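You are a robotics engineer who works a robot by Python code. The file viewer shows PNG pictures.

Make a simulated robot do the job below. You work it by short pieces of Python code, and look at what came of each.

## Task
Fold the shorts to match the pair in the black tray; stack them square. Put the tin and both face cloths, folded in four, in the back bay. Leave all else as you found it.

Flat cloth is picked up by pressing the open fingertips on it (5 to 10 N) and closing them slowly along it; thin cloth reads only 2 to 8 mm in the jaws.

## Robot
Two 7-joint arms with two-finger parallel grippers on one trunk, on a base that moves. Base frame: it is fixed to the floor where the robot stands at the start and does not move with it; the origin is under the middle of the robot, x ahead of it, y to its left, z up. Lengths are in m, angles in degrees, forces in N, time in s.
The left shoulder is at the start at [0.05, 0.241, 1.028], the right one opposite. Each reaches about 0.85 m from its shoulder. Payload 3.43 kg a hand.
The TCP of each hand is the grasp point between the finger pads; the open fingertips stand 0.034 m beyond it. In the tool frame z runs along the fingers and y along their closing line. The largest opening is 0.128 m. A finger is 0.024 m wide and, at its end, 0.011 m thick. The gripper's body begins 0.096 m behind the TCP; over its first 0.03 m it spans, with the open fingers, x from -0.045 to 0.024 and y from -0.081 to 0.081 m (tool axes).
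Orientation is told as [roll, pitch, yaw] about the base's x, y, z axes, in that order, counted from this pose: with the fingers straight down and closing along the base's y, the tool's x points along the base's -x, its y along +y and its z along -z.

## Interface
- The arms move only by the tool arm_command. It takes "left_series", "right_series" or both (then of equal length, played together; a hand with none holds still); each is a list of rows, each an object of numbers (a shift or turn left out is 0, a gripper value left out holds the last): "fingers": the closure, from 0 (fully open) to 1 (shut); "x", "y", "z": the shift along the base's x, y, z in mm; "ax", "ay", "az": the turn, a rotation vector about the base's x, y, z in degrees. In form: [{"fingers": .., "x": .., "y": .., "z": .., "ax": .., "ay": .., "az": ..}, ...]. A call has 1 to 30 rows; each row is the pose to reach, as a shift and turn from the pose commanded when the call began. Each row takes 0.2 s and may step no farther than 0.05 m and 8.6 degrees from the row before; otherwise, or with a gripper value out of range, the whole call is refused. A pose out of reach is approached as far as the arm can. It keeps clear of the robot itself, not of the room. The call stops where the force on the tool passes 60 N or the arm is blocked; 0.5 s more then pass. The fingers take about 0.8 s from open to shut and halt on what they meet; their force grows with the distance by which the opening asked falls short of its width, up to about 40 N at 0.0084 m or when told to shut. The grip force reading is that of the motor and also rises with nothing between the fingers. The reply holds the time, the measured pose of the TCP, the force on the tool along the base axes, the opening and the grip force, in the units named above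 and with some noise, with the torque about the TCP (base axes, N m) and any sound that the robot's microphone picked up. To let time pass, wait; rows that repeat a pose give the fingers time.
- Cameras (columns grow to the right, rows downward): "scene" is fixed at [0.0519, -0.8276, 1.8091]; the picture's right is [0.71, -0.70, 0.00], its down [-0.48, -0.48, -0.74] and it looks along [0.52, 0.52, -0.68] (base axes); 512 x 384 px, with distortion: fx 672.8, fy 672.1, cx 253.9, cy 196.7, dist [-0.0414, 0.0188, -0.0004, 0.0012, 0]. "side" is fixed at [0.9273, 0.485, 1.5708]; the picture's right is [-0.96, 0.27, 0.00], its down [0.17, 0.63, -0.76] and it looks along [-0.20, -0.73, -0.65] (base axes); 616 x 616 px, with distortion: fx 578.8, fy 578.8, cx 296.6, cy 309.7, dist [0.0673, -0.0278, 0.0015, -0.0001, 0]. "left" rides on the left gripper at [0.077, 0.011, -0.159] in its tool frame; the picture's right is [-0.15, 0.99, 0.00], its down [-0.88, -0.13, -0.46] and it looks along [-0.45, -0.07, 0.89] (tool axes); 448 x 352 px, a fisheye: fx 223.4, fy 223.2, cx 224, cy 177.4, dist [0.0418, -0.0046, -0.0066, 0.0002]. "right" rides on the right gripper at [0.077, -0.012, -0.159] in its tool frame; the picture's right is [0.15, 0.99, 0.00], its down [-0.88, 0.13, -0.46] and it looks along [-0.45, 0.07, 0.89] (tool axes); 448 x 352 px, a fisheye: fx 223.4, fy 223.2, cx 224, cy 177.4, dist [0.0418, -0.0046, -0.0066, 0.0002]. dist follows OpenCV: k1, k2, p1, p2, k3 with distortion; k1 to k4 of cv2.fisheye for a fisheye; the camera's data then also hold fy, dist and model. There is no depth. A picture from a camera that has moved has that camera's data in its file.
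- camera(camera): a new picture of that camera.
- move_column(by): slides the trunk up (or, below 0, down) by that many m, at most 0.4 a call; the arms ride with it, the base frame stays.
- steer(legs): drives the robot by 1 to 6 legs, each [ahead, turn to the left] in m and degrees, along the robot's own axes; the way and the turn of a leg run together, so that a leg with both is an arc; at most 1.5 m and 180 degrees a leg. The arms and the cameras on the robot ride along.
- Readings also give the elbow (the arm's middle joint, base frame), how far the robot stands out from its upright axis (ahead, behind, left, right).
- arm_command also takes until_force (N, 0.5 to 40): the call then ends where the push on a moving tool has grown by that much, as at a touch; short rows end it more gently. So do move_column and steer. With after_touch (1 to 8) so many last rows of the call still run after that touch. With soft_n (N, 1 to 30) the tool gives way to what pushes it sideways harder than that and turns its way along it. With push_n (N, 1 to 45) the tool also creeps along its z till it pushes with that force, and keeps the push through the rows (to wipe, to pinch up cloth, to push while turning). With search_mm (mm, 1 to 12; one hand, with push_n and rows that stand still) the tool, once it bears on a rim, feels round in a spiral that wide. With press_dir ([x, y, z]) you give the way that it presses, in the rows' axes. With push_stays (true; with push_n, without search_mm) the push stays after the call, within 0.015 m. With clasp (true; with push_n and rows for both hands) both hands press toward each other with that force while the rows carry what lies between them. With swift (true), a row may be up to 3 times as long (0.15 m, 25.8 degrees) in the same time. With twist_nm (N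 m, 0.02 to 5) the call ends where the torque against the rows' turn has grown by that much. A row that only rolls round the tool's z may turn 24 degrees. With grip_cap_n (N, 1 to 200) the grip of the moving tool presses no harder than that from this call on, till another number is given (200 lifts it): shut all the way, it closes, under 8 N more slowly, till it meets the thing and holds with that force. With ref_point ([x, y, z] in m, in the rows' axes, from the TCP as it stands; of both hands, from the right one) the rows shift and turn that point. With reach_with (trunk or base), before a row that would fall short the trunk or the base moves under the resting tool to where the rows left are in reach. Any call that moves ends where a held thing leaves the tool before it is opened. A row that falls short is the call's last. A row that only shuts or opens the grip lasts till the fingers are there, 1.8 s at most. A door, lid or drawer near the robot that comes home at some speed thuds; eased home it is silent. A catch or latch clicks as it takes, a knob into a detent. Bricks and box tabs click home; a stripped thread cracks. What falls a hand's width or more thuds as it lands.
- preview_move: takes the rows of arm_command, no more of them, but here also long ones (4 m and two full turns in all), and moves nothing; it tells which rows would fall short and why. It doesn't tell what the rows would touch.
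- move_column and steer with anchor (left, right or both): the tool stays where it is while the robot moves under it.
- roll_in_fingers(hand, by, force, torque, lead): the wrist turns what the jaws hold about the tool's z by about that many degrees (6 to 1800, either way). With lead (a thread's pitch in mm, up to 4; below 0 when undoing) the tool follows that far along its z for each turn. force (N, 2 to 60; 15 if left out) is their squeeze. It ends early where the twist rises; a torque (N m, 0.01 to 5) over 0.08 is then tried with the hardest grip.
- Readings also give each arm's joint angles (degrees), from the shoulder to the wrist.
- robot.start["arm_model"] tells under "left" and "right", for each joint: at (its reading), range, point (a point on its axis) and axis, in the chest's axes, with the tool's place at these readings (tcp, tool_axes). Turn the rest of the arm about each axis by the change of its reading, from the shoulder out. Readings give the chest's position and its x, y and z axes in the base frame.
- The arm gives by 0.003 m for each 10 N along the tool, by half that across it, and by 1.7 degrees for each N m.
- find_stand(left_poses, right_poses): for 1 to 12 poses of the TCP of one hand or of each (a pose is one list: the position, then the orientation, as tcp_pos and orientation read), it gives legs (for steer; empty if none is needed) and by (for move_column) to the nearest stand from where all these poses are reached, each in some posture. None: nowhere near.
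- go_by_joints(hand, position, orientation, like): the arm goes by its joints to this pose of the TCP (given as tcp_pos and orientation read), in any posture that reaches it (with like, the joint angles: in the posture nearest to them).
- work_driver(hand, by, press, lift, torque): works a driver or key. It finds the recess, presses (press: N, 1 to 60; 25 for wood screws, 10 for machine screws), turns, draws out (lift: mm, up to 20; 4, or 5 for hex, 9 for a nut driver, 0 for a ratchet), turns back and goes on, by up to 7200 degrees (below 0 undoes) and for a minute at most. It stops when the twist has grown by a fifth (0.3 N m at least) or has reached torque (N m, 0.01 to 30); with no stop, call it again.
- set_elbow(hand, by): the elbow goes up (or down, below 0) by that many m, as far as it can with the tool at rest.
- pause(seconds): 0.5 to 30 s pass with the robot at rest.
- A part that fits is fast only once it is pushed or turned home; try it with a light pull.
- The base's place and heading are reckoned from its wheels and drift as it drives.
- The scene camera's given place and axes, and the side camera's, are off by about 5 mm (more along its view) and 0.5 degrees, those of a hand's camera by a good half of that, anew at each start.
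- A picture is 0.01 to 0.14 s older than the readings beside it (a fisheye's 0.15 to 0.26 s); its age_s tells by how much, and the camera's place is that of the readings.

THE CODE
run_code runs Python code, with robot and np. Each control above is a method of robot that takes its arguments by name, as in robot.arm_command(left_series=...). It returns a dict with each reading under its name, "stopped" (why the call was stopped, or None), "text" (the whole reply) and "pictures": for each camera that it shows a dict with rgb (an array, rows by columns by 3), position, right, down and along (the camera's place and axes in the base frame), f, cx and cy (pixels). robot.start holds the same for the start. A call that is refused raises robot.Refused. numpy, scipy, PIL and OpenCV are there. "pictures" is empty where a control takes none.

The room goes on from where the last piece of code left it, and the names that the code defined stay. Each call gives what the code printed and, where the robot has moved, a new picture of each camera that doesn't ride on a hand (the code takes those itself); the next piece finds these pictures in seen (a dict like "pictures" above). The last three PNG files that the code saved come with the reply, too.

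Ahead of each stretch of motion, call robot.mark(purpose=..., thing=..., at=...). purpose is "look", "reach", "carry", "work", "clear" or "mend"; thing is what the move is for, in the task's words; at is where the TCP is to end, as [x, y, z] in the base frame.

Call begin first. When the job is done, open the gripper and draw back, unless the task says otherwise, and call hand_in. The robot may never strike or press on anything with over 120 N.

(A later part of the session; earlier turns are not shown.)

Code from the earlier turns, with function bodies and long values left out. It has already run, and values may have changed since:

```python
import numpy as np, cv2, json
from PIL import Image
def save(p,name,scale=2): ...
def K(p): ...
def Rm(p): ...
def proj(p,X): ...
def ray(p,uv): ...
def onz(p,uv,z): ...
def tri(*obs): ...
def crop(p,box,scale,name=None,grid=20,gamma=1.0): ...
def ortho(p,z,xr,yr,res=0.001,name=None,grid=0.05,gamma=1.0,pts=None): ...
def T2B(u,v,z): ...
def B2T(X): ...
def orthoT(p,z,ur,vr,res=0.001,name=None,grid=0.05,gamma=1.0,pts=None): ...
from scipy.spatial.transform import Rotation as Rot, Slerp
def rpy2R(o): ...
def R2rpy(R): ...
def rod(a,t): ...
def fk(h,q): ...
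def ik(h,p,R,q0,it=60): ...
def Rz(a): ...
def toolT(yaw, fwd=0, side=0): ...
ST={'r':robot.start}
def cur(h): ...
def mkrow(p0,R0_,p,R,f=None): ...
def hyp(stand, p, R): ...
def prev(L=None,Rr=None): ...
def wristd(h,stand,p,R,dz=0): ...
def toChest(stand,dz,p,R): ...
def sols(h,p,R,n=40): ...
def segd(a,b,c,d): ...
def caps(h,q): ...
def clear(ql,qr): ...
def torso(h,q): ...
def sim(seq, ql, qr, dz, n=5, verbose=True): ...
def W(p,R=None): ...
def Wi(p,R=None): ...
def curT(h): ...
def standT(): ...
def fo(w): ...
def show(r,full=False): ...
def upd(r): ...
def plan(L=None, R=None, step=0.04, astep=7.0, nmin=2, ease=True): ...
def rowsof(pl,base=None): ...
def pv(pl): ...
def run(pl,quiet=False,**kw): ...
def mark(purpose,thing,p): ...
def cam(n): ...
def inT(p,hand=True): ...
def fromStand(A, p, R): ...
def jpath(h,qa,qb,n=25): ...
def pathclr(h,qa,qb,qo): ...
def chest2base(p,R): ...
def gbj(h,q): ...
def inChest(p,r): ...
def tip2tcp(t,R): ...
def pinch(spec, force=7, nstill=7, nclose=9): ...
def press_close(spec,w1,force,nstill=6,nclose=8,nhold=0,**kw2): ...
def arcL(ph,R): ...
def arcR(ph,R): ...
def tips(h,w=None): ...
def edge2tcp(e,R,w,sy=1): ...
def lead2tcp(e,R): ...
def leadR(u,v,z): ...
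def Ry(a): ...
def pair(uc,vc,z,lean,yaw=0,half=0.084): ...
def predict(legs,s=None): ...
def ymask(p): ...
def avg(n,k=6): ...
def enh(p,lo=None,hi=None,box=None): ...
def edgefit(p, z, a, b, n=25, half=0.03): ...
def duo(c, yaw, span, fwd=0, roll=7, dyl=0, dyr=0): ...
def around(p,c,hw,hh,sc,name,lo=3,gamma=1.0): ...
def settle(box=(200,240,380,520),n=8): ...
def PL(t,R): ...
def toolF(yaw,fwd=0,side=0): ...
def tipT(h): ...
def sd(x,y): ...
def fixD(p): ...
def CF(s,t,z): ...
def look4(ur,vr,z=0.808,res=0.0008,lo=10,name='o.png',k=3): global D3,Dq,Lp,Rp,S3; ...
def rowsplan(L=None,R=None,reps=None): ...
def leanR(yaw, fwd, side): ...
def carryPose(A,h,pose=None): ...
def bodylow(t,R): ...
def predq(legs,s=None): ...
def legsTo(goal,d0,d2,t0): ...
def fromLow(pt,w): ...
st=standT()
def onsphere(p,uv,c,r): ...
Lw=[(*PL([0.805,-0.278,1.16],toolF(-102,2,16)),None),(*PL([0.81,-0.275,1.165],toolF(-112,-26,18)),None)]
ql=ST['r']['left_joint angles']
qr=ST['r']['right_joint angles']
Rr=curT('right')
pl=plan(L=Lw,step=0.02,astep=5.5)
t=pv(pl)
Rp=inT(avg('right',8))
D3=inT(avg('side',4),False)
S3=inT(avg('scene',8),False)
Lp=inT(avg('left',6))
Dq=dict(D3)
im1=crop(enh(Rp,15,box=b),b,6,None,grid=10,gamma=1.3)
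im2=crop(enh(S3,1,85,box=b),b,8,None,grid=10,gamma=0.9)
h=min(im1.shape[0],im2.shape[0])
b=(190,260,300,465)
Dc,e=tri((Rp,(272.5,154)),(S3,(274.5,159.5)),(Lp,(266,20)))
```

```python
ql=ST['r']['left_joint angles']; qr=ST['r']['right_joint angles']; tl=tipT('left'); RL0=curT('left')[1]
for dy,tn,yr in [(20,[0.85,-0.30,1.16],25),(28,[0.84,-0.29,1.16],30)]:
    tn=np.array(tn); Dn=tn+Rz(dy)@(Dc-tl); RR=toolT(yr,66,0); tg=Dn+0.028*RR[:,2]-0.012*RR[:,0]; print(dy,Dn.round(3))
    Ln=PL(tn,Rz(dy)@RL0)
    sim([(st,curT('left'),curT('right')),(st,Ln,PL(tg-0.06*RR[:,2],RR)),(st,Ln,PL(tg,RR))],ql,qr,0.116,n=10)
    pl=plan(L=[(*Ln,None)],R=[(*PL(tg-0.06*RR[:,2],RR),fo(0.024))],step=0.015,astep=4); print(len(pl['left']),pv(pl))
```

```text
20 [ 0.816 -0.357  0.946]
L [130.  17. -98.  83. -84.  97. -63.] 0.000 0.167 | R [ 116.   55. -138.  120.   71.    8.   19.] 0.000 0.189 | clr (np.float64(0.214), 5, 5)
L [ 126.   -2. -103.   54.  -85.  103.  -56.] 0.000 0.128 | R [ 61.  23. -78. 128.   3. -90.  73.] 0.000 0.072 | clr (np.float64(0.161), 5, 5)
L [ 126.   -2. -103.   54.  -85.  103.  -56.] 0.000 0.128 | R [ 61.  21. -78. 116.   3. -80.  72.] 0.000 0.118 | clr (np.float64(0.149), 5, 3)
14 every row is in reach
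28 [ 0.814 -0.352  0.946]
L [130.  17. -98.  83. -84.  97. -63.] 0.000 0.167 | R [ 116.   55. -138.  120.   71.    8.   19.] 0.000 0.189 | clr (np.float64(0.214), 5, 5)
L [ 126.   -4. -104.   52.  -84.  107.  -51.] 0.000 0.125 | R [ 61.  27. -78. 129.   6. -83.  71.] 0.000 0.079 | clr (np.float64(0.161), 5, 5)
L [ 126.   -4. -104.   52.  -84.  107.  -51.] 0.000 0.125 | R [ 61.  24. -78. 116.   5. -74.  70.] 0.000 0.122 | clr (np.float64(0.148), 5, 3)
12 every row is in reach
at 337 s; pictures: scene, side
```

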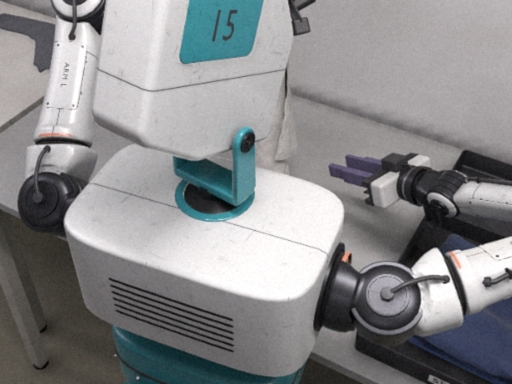

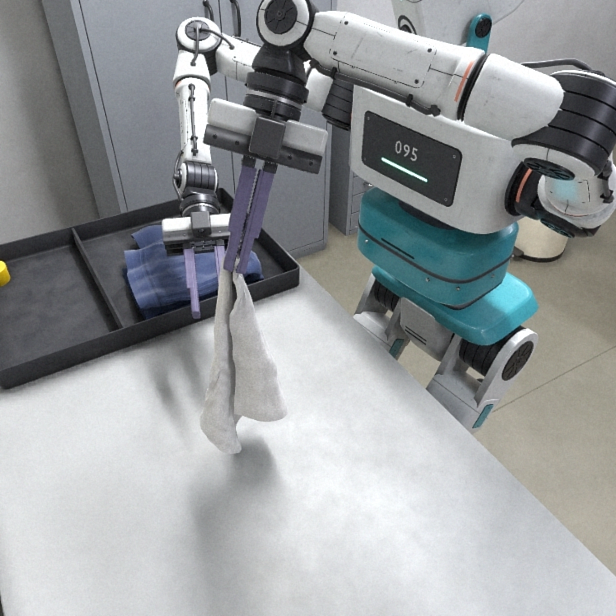

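```python
tn=np.array([0.84,-0.29,1.14]); Dn=tn+Rz(28)@(Dc-tl); RR=toolT(28,66,0); tg=Dn+0.028*RR[:,2]-0.012*RR[:,0]
Lw=[(*PL([0.835,-0.287,1.162],Rz(24)@RL0),None),(*PL(tn,Rz(28)@RL0),None)]
Rw=[(*PL(tg-0.085*RR[:,2]+[0,-0.015,0.003],toolT(36,66,0)),None),(*PL(tg-0.062*RR[:,2],RR),fo(0.022))]
pl=plan(L=Lw,R=Rw,step=0.012,astep=3.5); t=pv(pl); print(len(pl['left']),t)
if t.startswith('every'):
    mark('reach','white face cloth',tip2tcp(tg,RR)); r=run(pl); settle(box=(160,250,330,520),n=8)
    Rp=inT(avg('right',3)); D3=inT(avg('side',2),False); Lp=inT(avg('left',3)); S3=inT(avg('scene',3),False)
    print(Dn,proj(Rp,Dn),proj(Lp,Dn),proj(S3,Dn))
    b=(175,70,295,200); crop(enh(Rp,20,box=b),b,7,'r.png',grid=10,gamma=1.3)
    b=(190,0,330,110); crop(enh(Lp,20,box=b),b,7,'l.png',grid=10,gamma=1.3); around(S3,Dn,40,50,8,'s.png',lo=10)
```

```text
16 every row is in reach
left tcpT [ 0.8311 -0.3057  1.1689] dir [ 0.27  0.45 -0.85] cl [-0.96  0.04 -0.28] F [-0.4, 1.4, -0.5] w 0.0027 g 38.1 q [124.8, -2.8, -104.0, 55.5, -84.3, 105.4, -47.6]
right tcpT [ 0.7637 -0.3781  0.9649] dir [ 0.81  0.43 -0.4 ] cl [-0.47  0.88 -0.  ] F [-0.9, 0.3, 1.5] w 0.0221 g 0.1 q [55.9, 25.8, -77.2, 128.7, 0.2, -84.6, 70.0]
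t 340.7 stand (np.float64(0.2852), np.float64(-0.4612), np.float64(9.0)) chest [0.4027, -0.3729, 1.1444]
  | left joints allow a turn about the tool's z of: [120.0, -220.0]
  | right joints allow a turn about the tool's z of: [140.0, -330.0]
7.2 
[ 0.81425686 -0.35150034  0.9261972 ] [[225.22007262 134.60768538]] [[265.83059697  19.18350185]] [[301.5605433  160.37437968]]
at 341 s; pictures: scene, side, r.png, l.png, s.png
```

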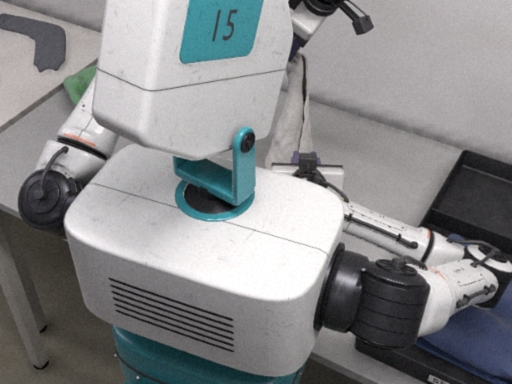

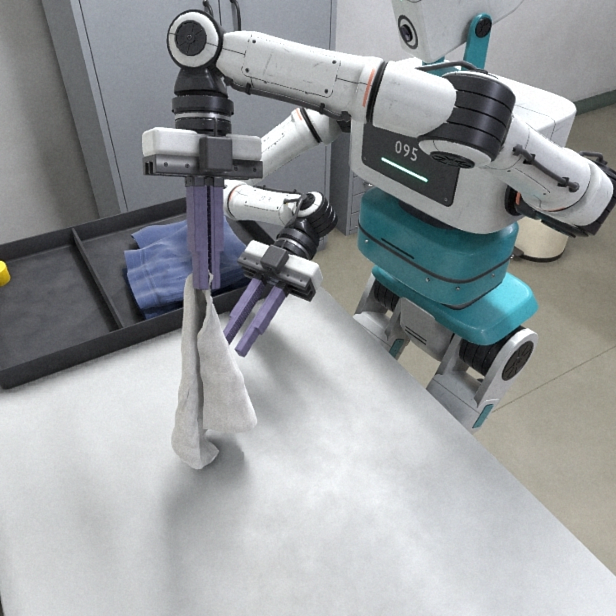

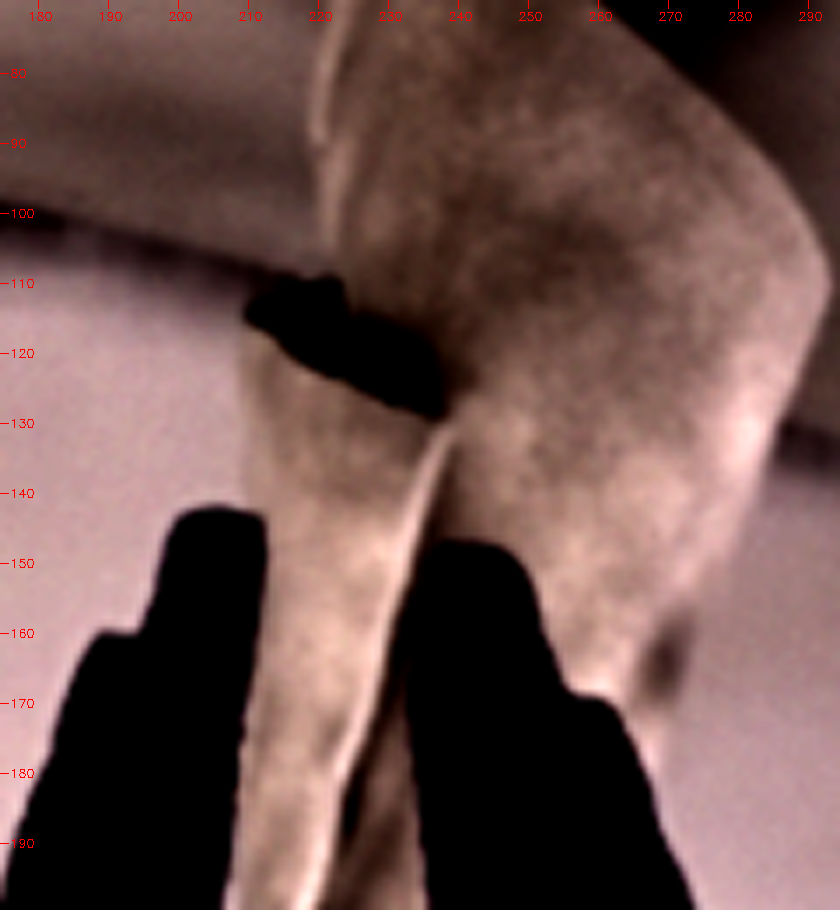

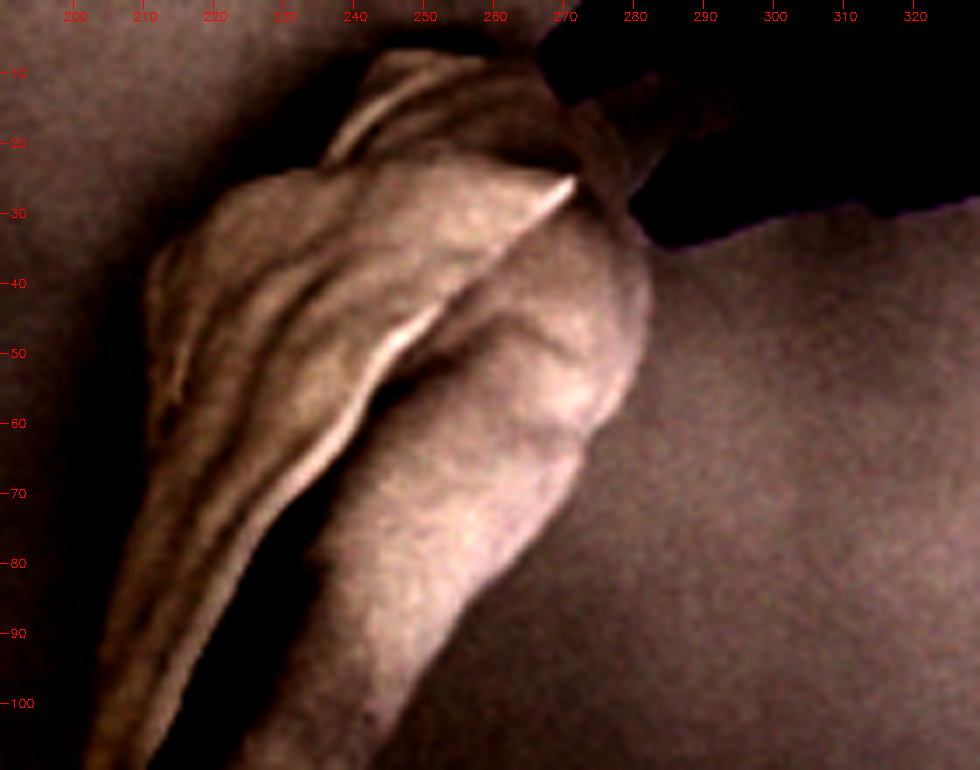

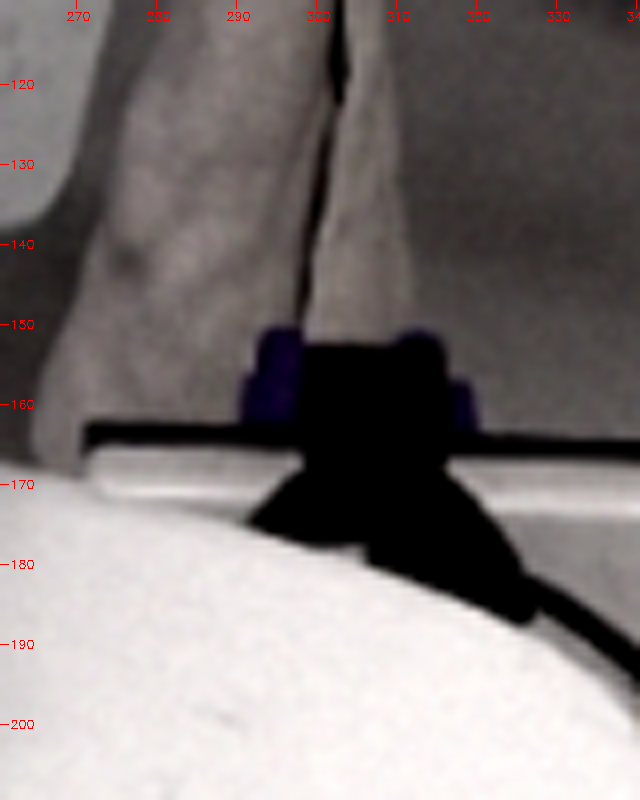

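```python
X,e=tri((Rp,(238.5,130)),(Lp,(271.5,25))); print('D',X.round(4),e)
tl=tipT('left'); RL1=curT('left')[1]; tr=tipT('right')
Lw=[(*PL(tl+[0.002,-0.012,-0.028],RL1),None),(*PL(tl+[0.008,-0.06,-0.042],RL1),None)]
Rw=[(*PL(tr+[0.0,-0.010,-0.028],RR),None),(*PL(tr+[0.002,-0.052,-0.042],RR),None)]
pl=plan(L=Lw,R=Rw,step=0.01); t=pv(pl); print(len(pl['left']),t)
if t.startswith('every'):
    r=run(pl); settle(box=(160,250,330,520),n=8)
    Rp=inT(avg('right',3)); D3=inT(avg('side',2),False); Lp=inT(avg('left',3)); S3=inT(avg('scene',3),False)
    b=(175,70,295,200); crop(enh(Rp,20,box=b),b,7,'r.png',grid=10,gamma=1.3)
    b=(190,0,330,110); crop(enh(Lp,20,box=b),b,7,'l.png',grid=10,gamma=1.0)
```

```text
D [ 0.8072 -0.3402  0.9194] [0.0001, 0.0001]
10 every row is in reach
left tcpT [ 0.8392 -0.366   1.1264] dir [ 0.27  0.45 -0.85] cl [-0.96  0.04 -0.28] F [-1.1, 1.1, -0.7] w 0.0027 g 38.6 q [120.1, -13.0, -104.7, 47.5, -85.0, 103.9, -44.6]
right tcpT [ 0.7662 -0.4293  0.9228] dir [ 0.81  0.43 -0.41] cl [-0.47  0.88  0.  ] F [0.0, 1.0, 1.8] w 0.0221 g 0.0 q [51.4, 37.6, -80.8, 131.9, -5.5, -76.1, 74.3]
t 343.3 stand (np.float64(0.2852), np.float64(-0.4612), np.float64(9.0)) chest [0.4028, -0.3728, 1.1444]
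  | left joints allow a turn about the tool's z of: [120.0, -210.0]
  | right joints allow a turn about the tool's z of: [160.0, -310.0]
39.6 22.3 30.6 26.3 17.9 27.7 12.1 23.4
at 345 s; pictures: scene, side, r.png, l.png
```

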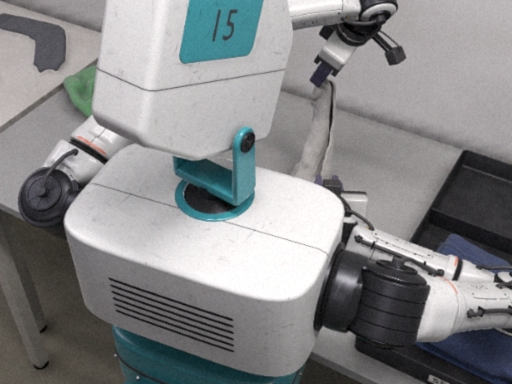

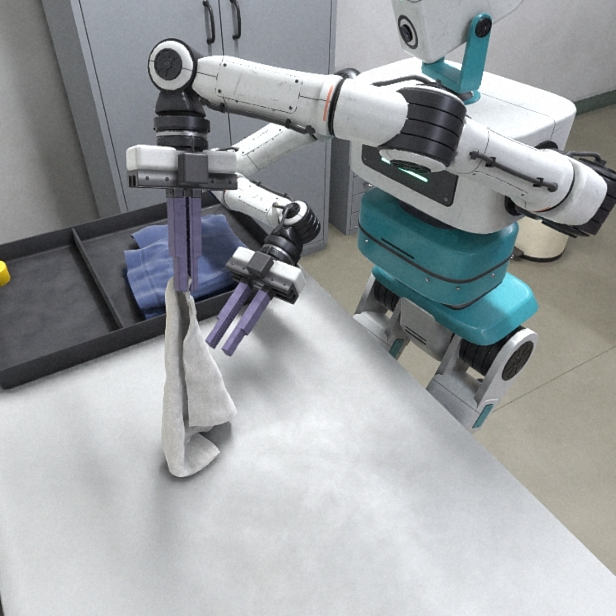

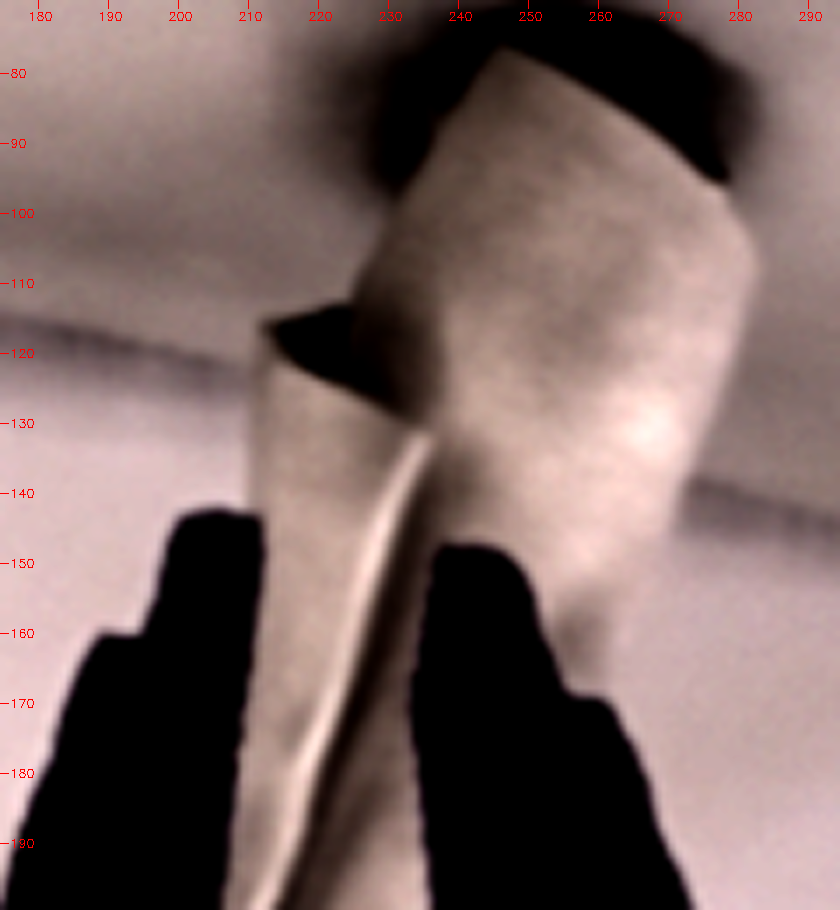

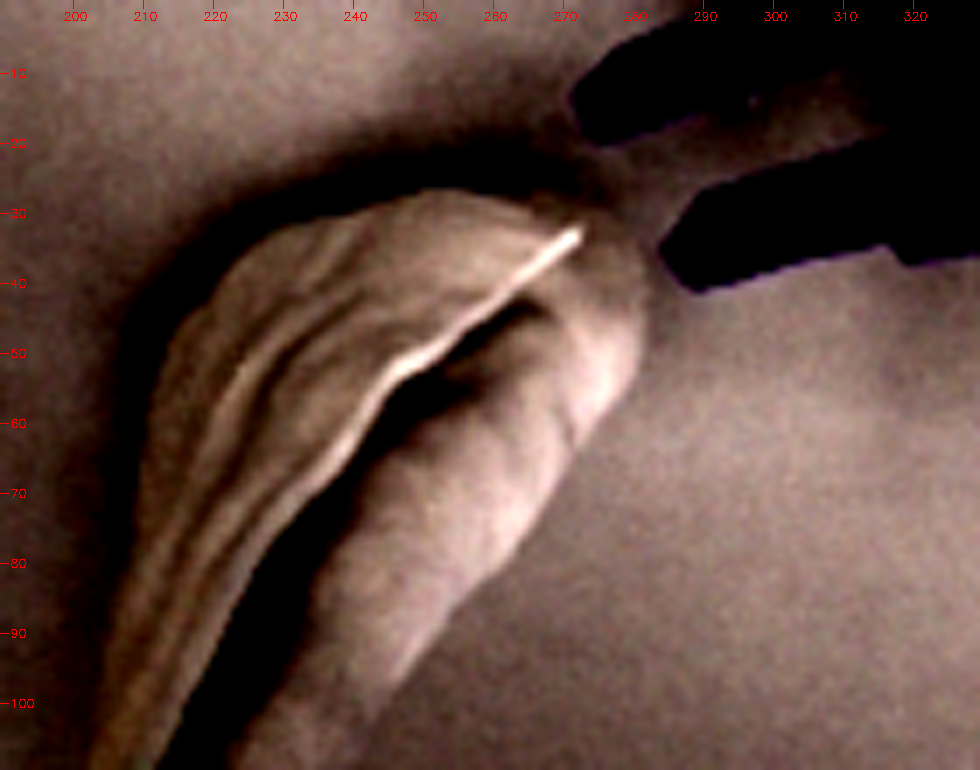

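```python
r=upd(robot.pause(seconds=1.5)); settle(box=(160,250,330,520),n=6)
Rp=inT(avg('right',8)); D3=inT(avg('side',2),False); Lp=inT(avg('left',8)); S3=inT(avg('scene',5),False)
b=(200,100,280,190); crop(enh(Rp,30,box=b),b,10,'r.png',grid=10,gamma=1.0)
b=(230,5,310,85); crop(enh(Lp,25,box=b),b,11,'l.png',grid=10,gamma=1.0)
b=(285,120,350,195); crop(enh(S3,10,80,box=b),b,11,'s.png',grid=10,gamma=1.0)
```

```text
3.7
at 347 s; pictures: scene, side, r.png, l.png, s.png
```

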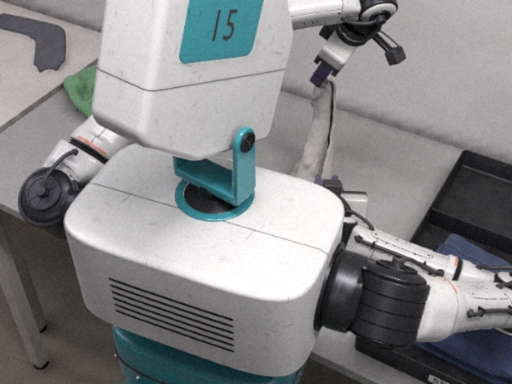

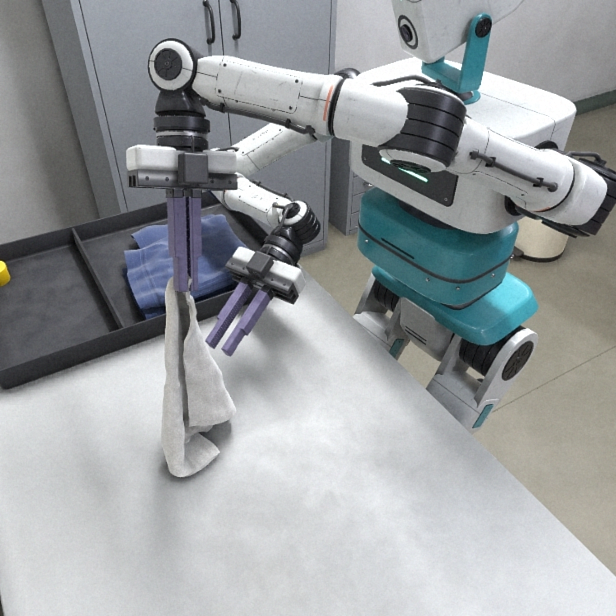

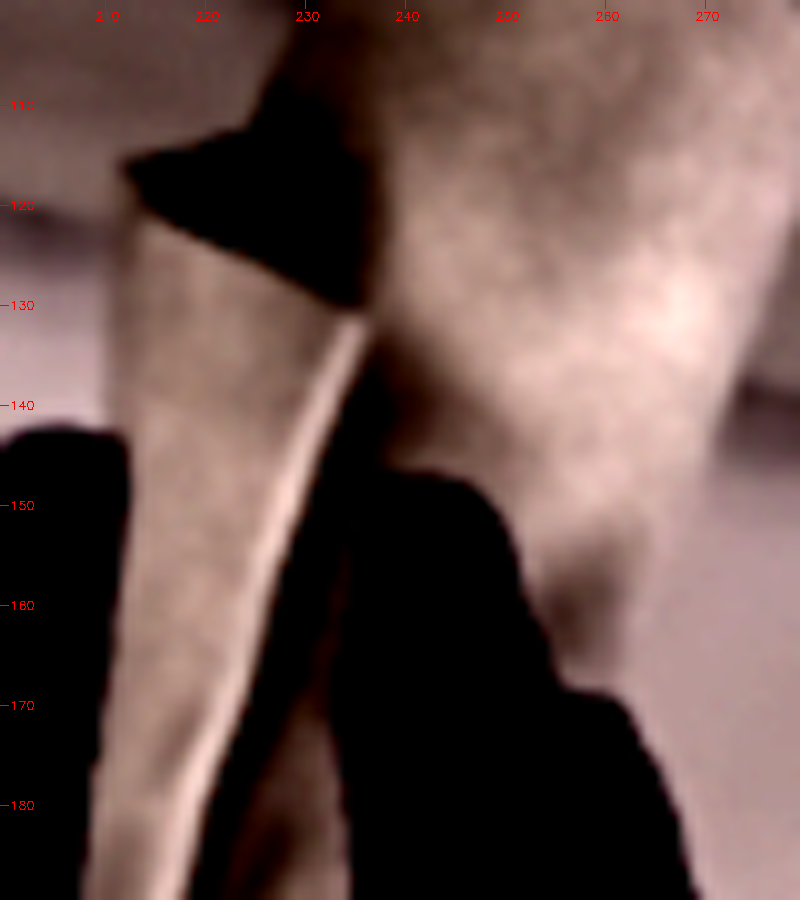

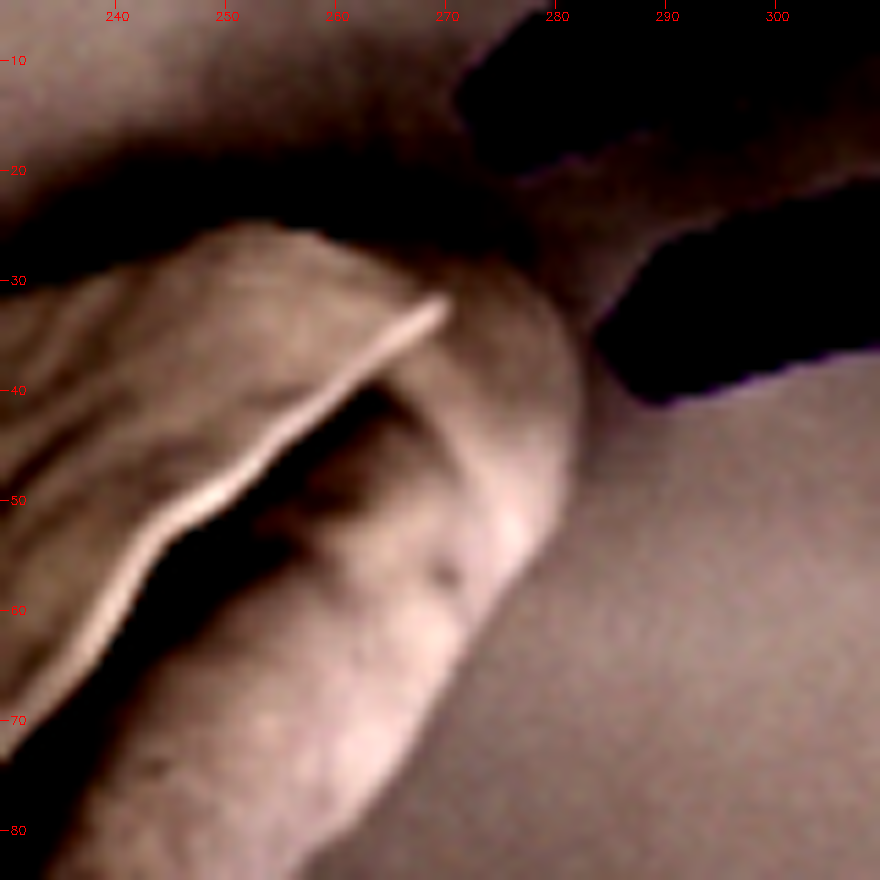

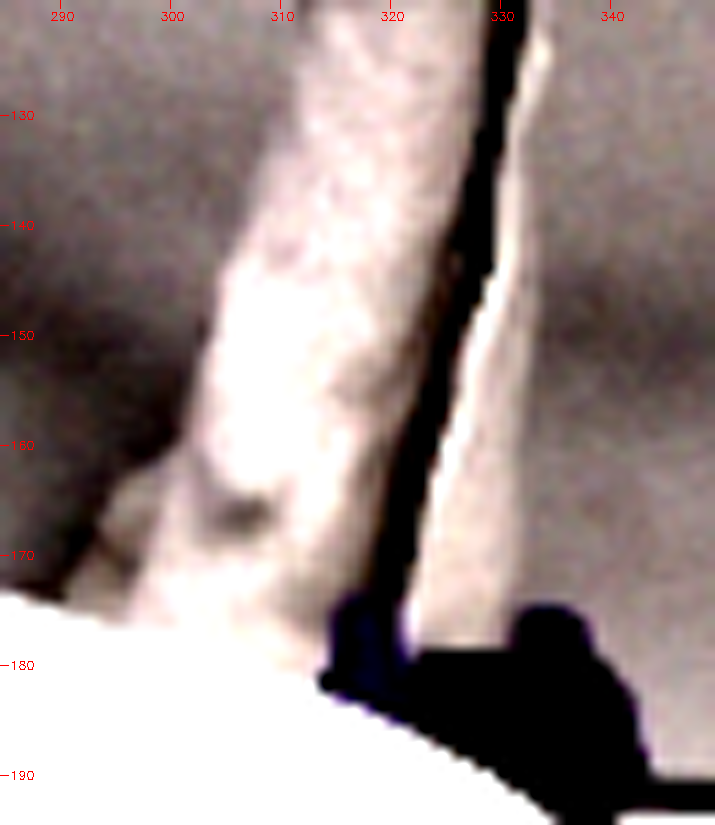

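```python
tr=tipT('right'); Rr_=curT('right')[1]
def rep(n,X,e): print(n,X.round(4),e,'rel',((X-tr)@Rr_).round(4))
Dc,e=tri((Rp,(235,131)),(Lp,(270,32))); rep('D',Dc,e)
def match(pa,ua,pb,poly,n=80):
    poly=np.array(poly,float); s=np.r_[0,np.cumsum(np.linalg.norm(np.diff(poly,axis=0),axis=1))]; c=[]
    for t in np.linspace(0,s[-1],n):
        uv=(np.interp(t,s,poly[:,0]),np.interp(t,s,poly[:,1])); X,e=tri((pa,ua),(pb,uv)); c.append((np.linalg.norm(np.cross(X-pa['position'],ray(pa,ua))),X,uv))
    c.sort(key=lambda a:a[0]); return c[0][1],(round(c[0][0],4),np.round(c[0][2]))
for uv in[(230,143),(226,155),(223,168),(218,180)]: rep('edge',*match(Rp,uv,Lp,[(270,32),(262,38),(250,49),(244,53),(237,65),(230,72)]))
for uv in[(228,128),(220,124),(213,119)]: rep('bot',*match(Rp,uv,Lp,[(270,32),(260,27),(252,25),(240,29),(230,31)]))
rep('dimple',*tri((Rp,(240,139)),(Lp,(265,43)))); rep('d2',*tri((Rp,(257,160)),(Lp,(270,57)))); rep('d2s',*tri((Rp,(257,160)),(S3,(307,166))))
rep('d3',*tri((Rp,(227,184)),(Lp,(256,53))))
```

```text
D [ 0.8183 -0.39    0.8777] [0.0008, 0.0008] rel [0.015  0.0108 0.0433]
edge [ 0.8173 -0.3948  0.8919] (np.float64(0.0009), array([270.,  32.])) rel [0.0033 0.007  0.0347]
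edge [ 0.8162 -0.3989  0.9053] (np.float64(0.0005), array([270.,  32.])) rel [-0.0077  0.0039  0.0266]
edge [ 0.8239 -0.3963  0.9193] (np.float64(0.0), array([264.,  37.])) rel [-0.0238  0.0026  0.0283]
edge [ 0.8218 -0.4018  0.9327] (np.float64(0.0), array([264.,  36.])) rel [-0.0342 -0.0013  0.0188]
bot [ 0.8286 -0.3941  0.8741] (np.float64(0.0001), array([263.,  28.])) rel [0.0154 0.0023 0.0513]
bot [ 0.8411 -0.3978  0.8692] (np.float64(0.0001), array([255.,  26.])) rel [ 0.0161 -0.0067  0.0619]
bot [ 0.8806 -0.3878  0.8564] (np.float64(0.0001), array([232.,  31.])) rel [ 0.0118 -0.0163  0.1033]
dimple [ 0.8271 -0.3749  0.884 ] [0.0018, 0.0018] rel [0.0033 0.02   0.0543]
d2 [ 0.8175 -0.3573  0.9045] [0.0013, 0.0013] rel [-0.0153  0.0401  0.0458]
d2s [ 0.8221 -0.3569  0.9059] [0.0041, 0.0041] rel [-0.0184  0.0382  0.0491]
d3 [ 0.8343 -0.3807  0.9376] [0.0009, 0.0009] rel [-0.0472  0.0115  0.036 ]
at 347 s; pictures: none, as the robot has not moved
```

```python
RR=toolT(8,68,0)
Rw=[(*PL([0.797,-0.390,0.900],toolT(10,68,0)),fo(0.027)),(*PL([0.8175,-0.3925,0.8915],RR),None),(*PL([0.843,-0.399,0.882],RR),None)]
print(bodylow(np.array([0.843,-0.399,0.882]),RR))
pl=plan(R=Rw,step=0.012,astep=4); pl['right']+=[(Rw[-1][0],RR,f) for f in (fo(0.015),1.0,1.0,1.0)]; t=pv(pl); print(len(pl['right']),t)
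if t.startswith('every'):
    mark('reach','white face cloth',Rw[-1][0]); r=run(pl)
    Rp=inT(avg('right',3)); Lp=inT(avg('left',3))
    b=(175,90,295,220); crop(enh(Rp,20,box=b),b,7,'r.png',grid=10,gamma=1.0)
    b=(200,0,330,110); crop(enh(Lp,10,box=b),b,7,'l.png',grid=10,gamma=1.0)
```

```text
([(np.float64(0.726), np.float64(-0.497), np.float64(0.908)), (np.float64(0.703), np.float64(-0.337), np.float64(0.908))], array([ 0.644, -0.439,  0.861]))
15 every row is in reach
left tcpT [ 0.8392 -0.366   1.1267] dir [ 0.27  0.45 -0.85] cl [-0.96  0.04 -0.28] F [-1.1, 1.1, -0.8] w 0.0027 g 37.8 q [120.1, -12.9, -104.7, 47.6, -85.0, 103.9, -44.6]
right tcpT [ 0.8112 -0.4037  0.8946] dir [ 0.92  0.13 -0.38] cl [-0.14  0.99 -0.  ] F [0.7, 1.0, 1.6] w 0.0023 g 39.7 q [48.5, 18.7, -80.4, 112.3, -15.9, -91.9, 80.6]
t 351.2 stand (np.float64(0.2853), np.float64(-0.4613), np.float64(9.0)) chest [0.4028, -0.3729, 1.1448]
  | right joints allow a turn about the tool's z of: [130.0, -320.0]
at 351 s; pictures: scene, side, r.png, l.png
```

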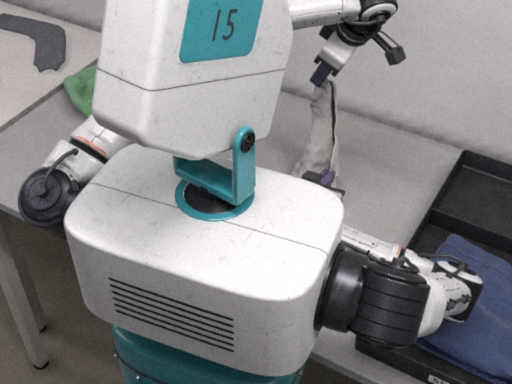

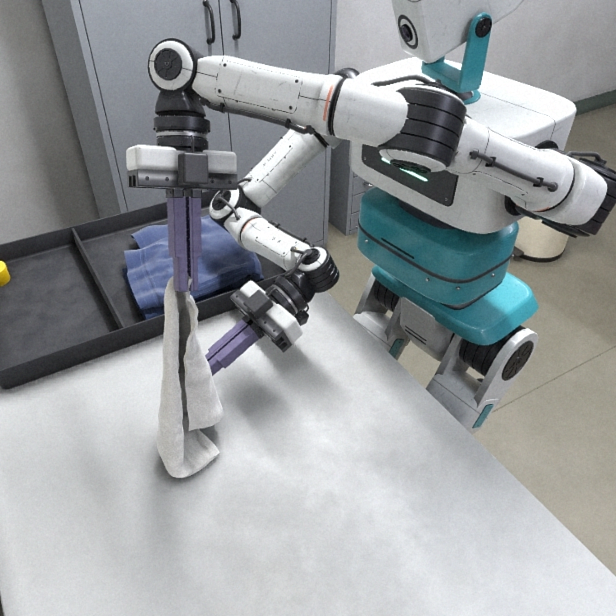

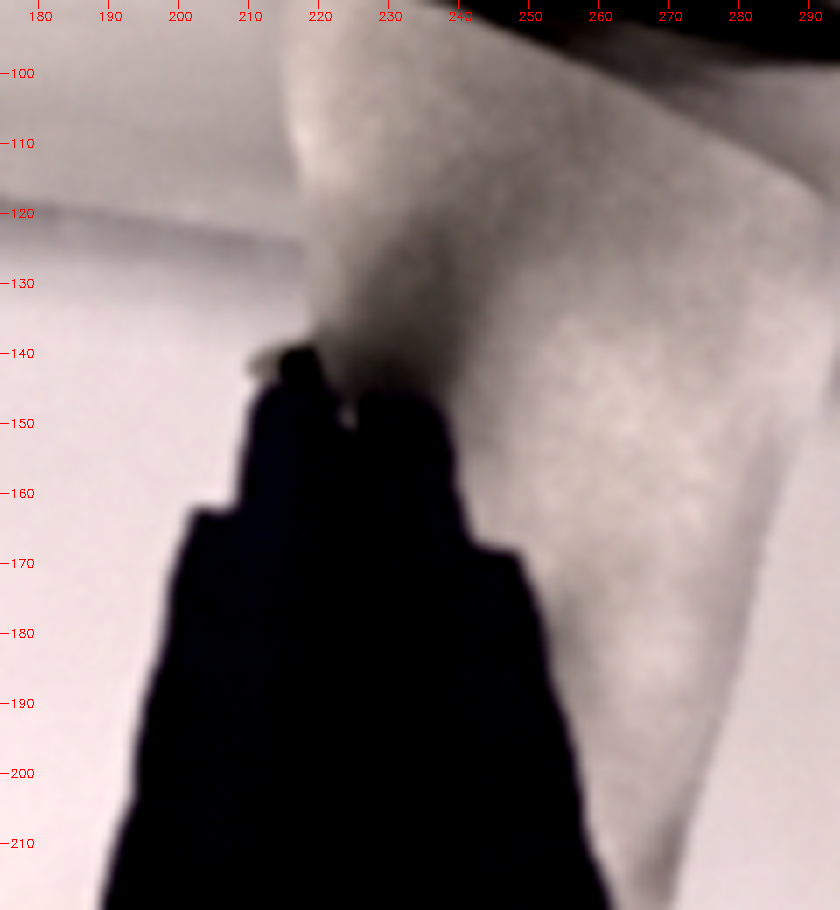

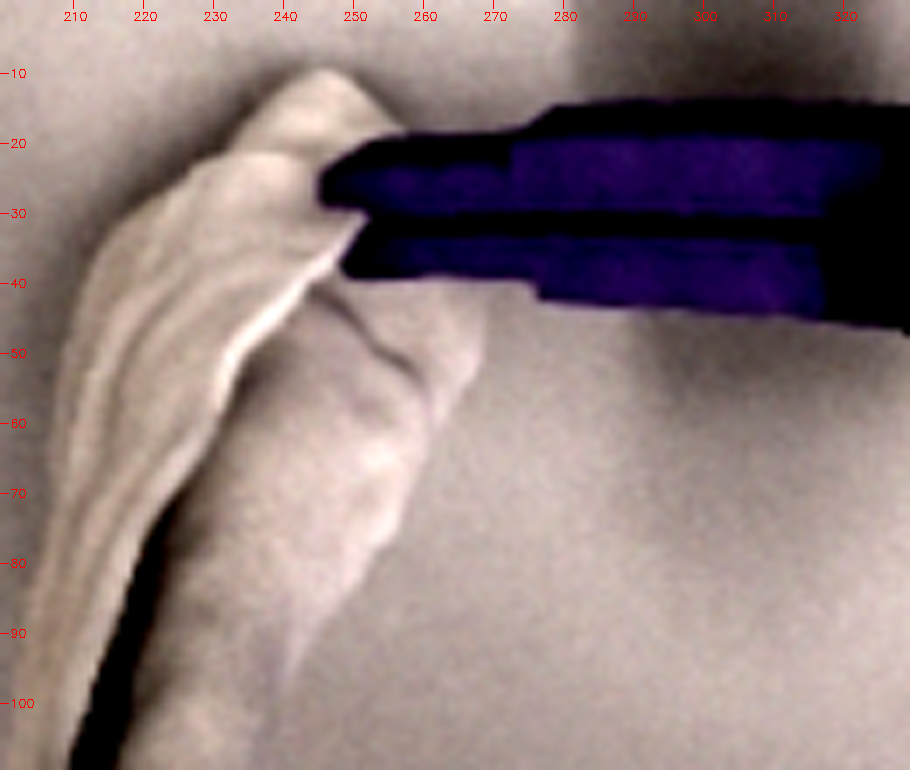

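```python
Rp=inT(avg('right',12)); Lp=inT(avg('left',10)); D3=inT(avg('side',5),False)
b=(205,130,245,190); q=dict(Rp); im1=crop(enh(Rp,1,70,box=b),b,14,None,grid=10,gamma=0.7)
b=(230,10,280,70); im2=crop(enh(Lp,1,box=b),b,14,None,grid=10,gamma=0.7)
Image.fromarray(np.hstack([im1,im2])).save('r.png')
p,R_=curT('right')
for z in(0.034,0.024,0.014,0.004): print(z,proj(Rp,p+R_@[0.012,0,z]).round(1),proj(Lp,p+R_@[-0.012,0,z]).round(1))
b=(185,330,255,400); crop(D3,b,11,'d.png',grid=10,gamma=0.8)
```

```text
0.034 [[225.6 145.3]] [[249.   29.9]]
0.024 [[225.7 149. ]] [[254.9  29.6]]
0.014 [[225.8 153.1]] [[261.   29.3]]
0.004 [[225.9 157.6]] [[267.3  29.1]]
at 351 s; pictures: r.png, d.png
```

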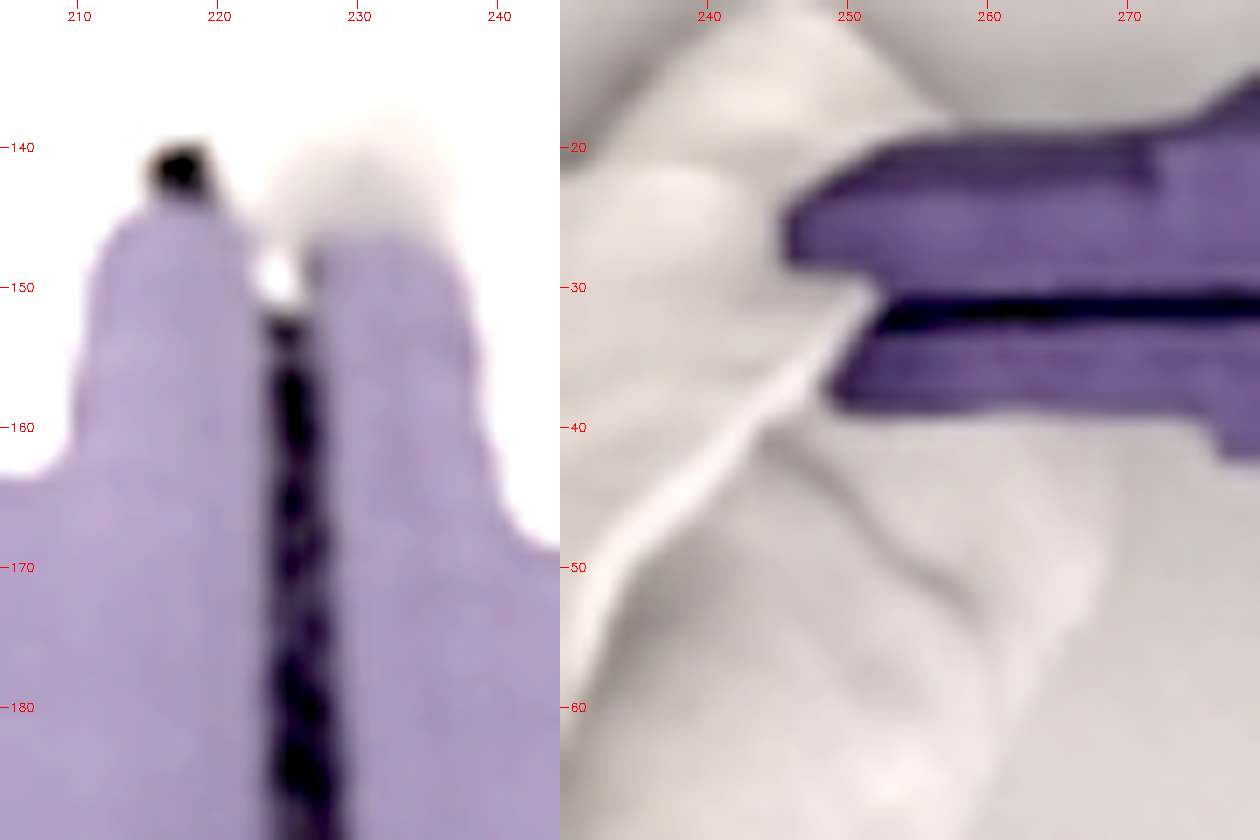

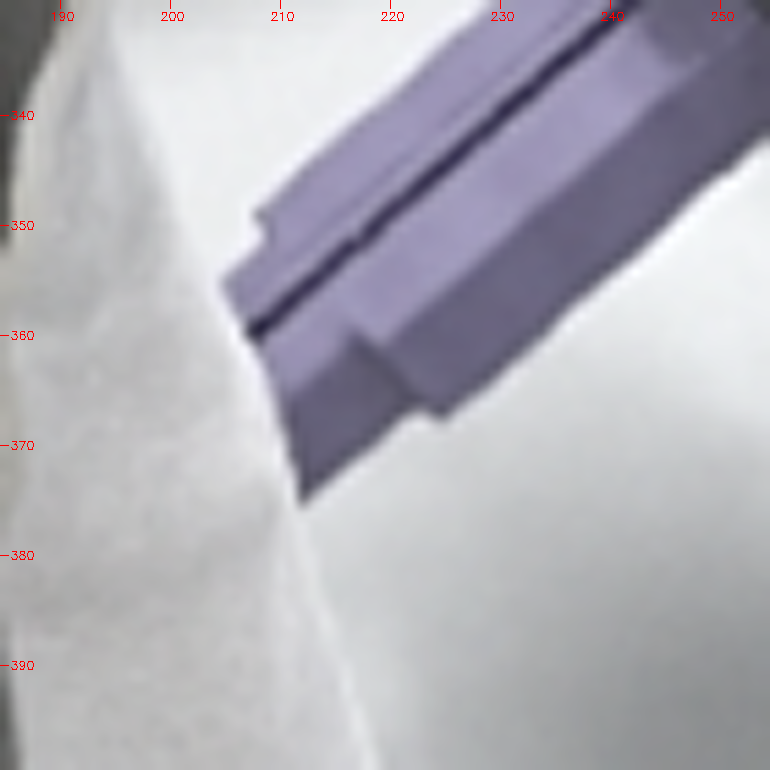

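```python
tl=tipT('left'); tr=tipT('right'); print(tl,tr,np.linalg.norm(tl-tr))
HY=10; M=Rz(HY); c0=np.array([0.765,-0.39,1.105]); SP=0.246
tl1=c0+M@[0,SP/2,0]; RLa=curT('left')[1]; RLb=toolF(-90+HY,8,22); sl=Slerp([0,1],Rot.from_matrix([RLa,RLb]))
Lw=[];Rw=[]
for t,z,az,ang,rad,Rr_ in ((0.25,1.125,-130,24,0.222,toolT(32,62,0)),(0.5,1.145,-100,45,0.23,toolT(58,48,-6)),(0.75,1.13,-85,68,0.24,toolT(82,28,-14)),(1.0,1.105,-80,90,SP,toolT(90+HY,8,-22))):
    a=tl+(tl1-tl)*t; a[2]=z; b=a+rad*np.array([np.sin(np.radians(ang))*np.cos(np.radians(az)),np.sin(np.radians(ang))*np.sin(np.radians(az)),-np.cos(np.radians(ang))])
    Lw.append((*PL(a,sl(t).as_matrix()),None)); Rw.append((*PL(b,Rr_),None)); print(a.round(3),b.round(3))
ql=ST['r']['left_joint angles']; qr=ST['r']['right_joint angles']
seq=[(st,curT('left'),curT('right'))]+[(st,l[:2],w[:2]) for l,w in zip(Lw,Rw)]
def duoF(c,hy,fl,span=SP,roll=8):
    M=Rz(hy); c=np.asarray(c,float); return PL(c+M@[0,span/2,0],toolF(-90+hy,roll,fl)),PL(c-M@[0,span/2,0],toolT(90+hy,roll,-fl))
seq+=[(st,*duoF(c0+M@[0.12,0,-0.12],HY,28)),(st,*duoF(c0+M@[0.25,0,-0.205],HY,36)),(st,*duoF(c0+M@[0.12,0,-0.28],HY,46))]
sim(seq,ql,qr,0.116)
pl=plan(L=Lw,R=Rw,step=0.02,astep=5); print(len(pl['left']),pv(pl))
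```

```text
[ 0.84827552 -0.35067615  1.09772777] [ 0.84237225 -0.3993213   0.88164378] 0.22157050064640502
[ 0.822 -0.33   1.125] [ 0.764 -0.399  0.922]
[ 0.796 -0.31   1.145] [ 0.768 -0.47   0.982]
[ 0.77  -0.289  1.13 ] [ 0.789 -0.511  1.04 ]
[ 0.744 -0.269  1.105] [ 0.786 -0.511  1.105]
L [ 120.  -12. -105.   48.  -85.  104.  -45.] 0.000 0.111 | R [ 49.  18. -80. 112. -16. -91.  81.] 0.000 0.091 | clr (np.float64(0.147), 5, 3)
L [ 124.    1. -100.   64.  -81.  102.  -37.] 0.000 0.138 | R [ 53.  35. -78. 135.   3. -80.  69.] 0.000 0.055 | clr (np.float64(0.152), 5, 3)
L [127.  13. -95.  76. -78.  99. -31.] 0.000 0.164 | R [ 73.  58. -68. 134.  61. -62.  32.] 0.000 0.136 | clr (np.float64(0.17), 5, 5)
L [126.  25. -93.  91. -77.  94. -24.] 0.000 0.178 | R [ 91.  51. -66. 114.  91. -83.  -5.] 0.000 0.19 | clr (np.float64(0.159), 4, 2)
L [123.  39. -91. 105. -77.  86. -19.] 0.000 0.176 | R [ 105.   38.  -68.  105.   92. -101.  -21.] 0.000 0.18 | clr (np.float64(0.141), 4, 2)
L [ 108.   34. -101.   95.  -97.   69.  -23.] 0.000 0.221 | R [ 91.  35. -78.  94.  72. -82. -30.] 0.000 0.231 | clr (np.float64(0.139), 4, 2)
L [  95.   22. -104.   67. -106.   51.  -32.] 0.000 0.223 | R [ 83.  22. -82.  65.  61. -61. -42.] 0.000 0.223 | clr (np.float64(0.135), 4, 2)
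L [  88.   35. -113.  107. -151.   59.   13.] 0.000 0.19 | R [ 69.  40. -89. 107.  26. -63.  -6.] 0.000 0.191 | clr (np.float64(0.128), 4, 2)
26 every row is in reach
at 351 s; pictures: scene, side
```

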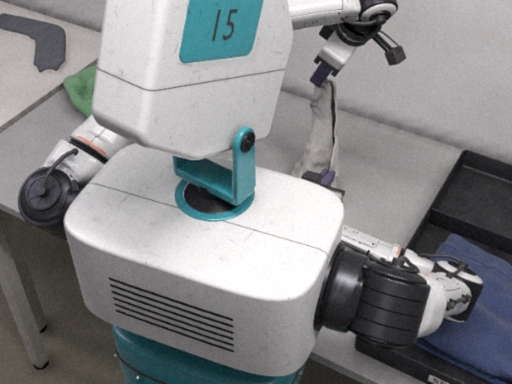

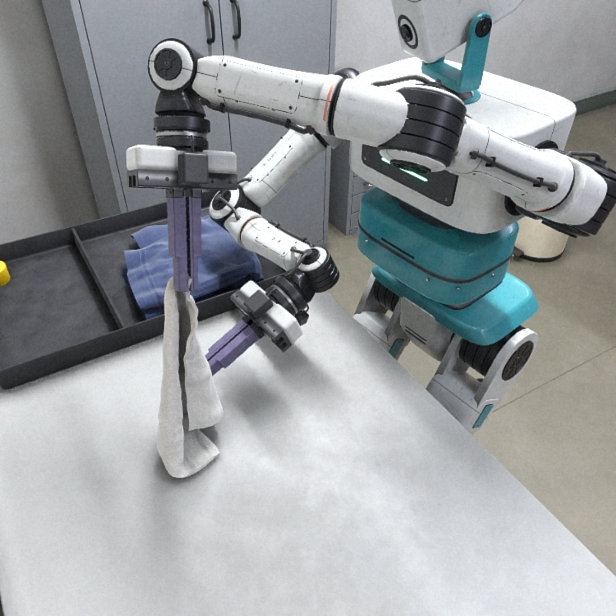

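```python
mark('work','white face cloth',Rw[-1][0]); r=run(pl); settle(box=(140,250,360,520),n=7)
Rp=inT(avg('right',2)); Lp=inT(avg('left',2)); D3=inT(avg('side',2),False); Dq=dict(D3); Dq['cx']=D3['cx']+1; Dq['cy']=D3['cy']+1
b=(150,200,350,470); crop(enh(D3,3,box=b),b,4,'d.png',grid=20); save(enh(Lp,5),'l.png',2); save(enh(Rp,5),'r.png',2)
```

```text
left tcpT [ 0.7302 -0.2662  1.1368] dir [ 0.39 -0.06 -0.92] cl [-0.91 -0.22 -0.37] F [2.7, 0.1, -0.8] w 0.0027 g 38.0 q [125.2, 38.1, -93.4, 105.2, -75.9, 85.2, -19.1]
right tcpT [ 0.7746 -0.5174  1.1362] dir [ 0.35  0.2  -0.92] cl [-0.92 -0.1  -0.37] F [0.3, -0.8, 1.4] w 0.0023 g 39.8 q [103.8, 38.5, -66.9, 105.9, 91.6, -101.4, -20.8]
t 356.8 stand (np.float64(0.2853), np.float64(-0.4613), np.float64(9.0)) chest [0.4027, -0.3727, 1.1439]
  | left joints allow a turn about the tool's z of: [150.0, -210.0]
  | right joints allow a turn about the tool's z of: [190.0, -150.0]
56.8 58.9 47.9 51.5 42.0 50.2 46.5
at 359 s; pictures: scene, side, d.png, l.png, r.png
```

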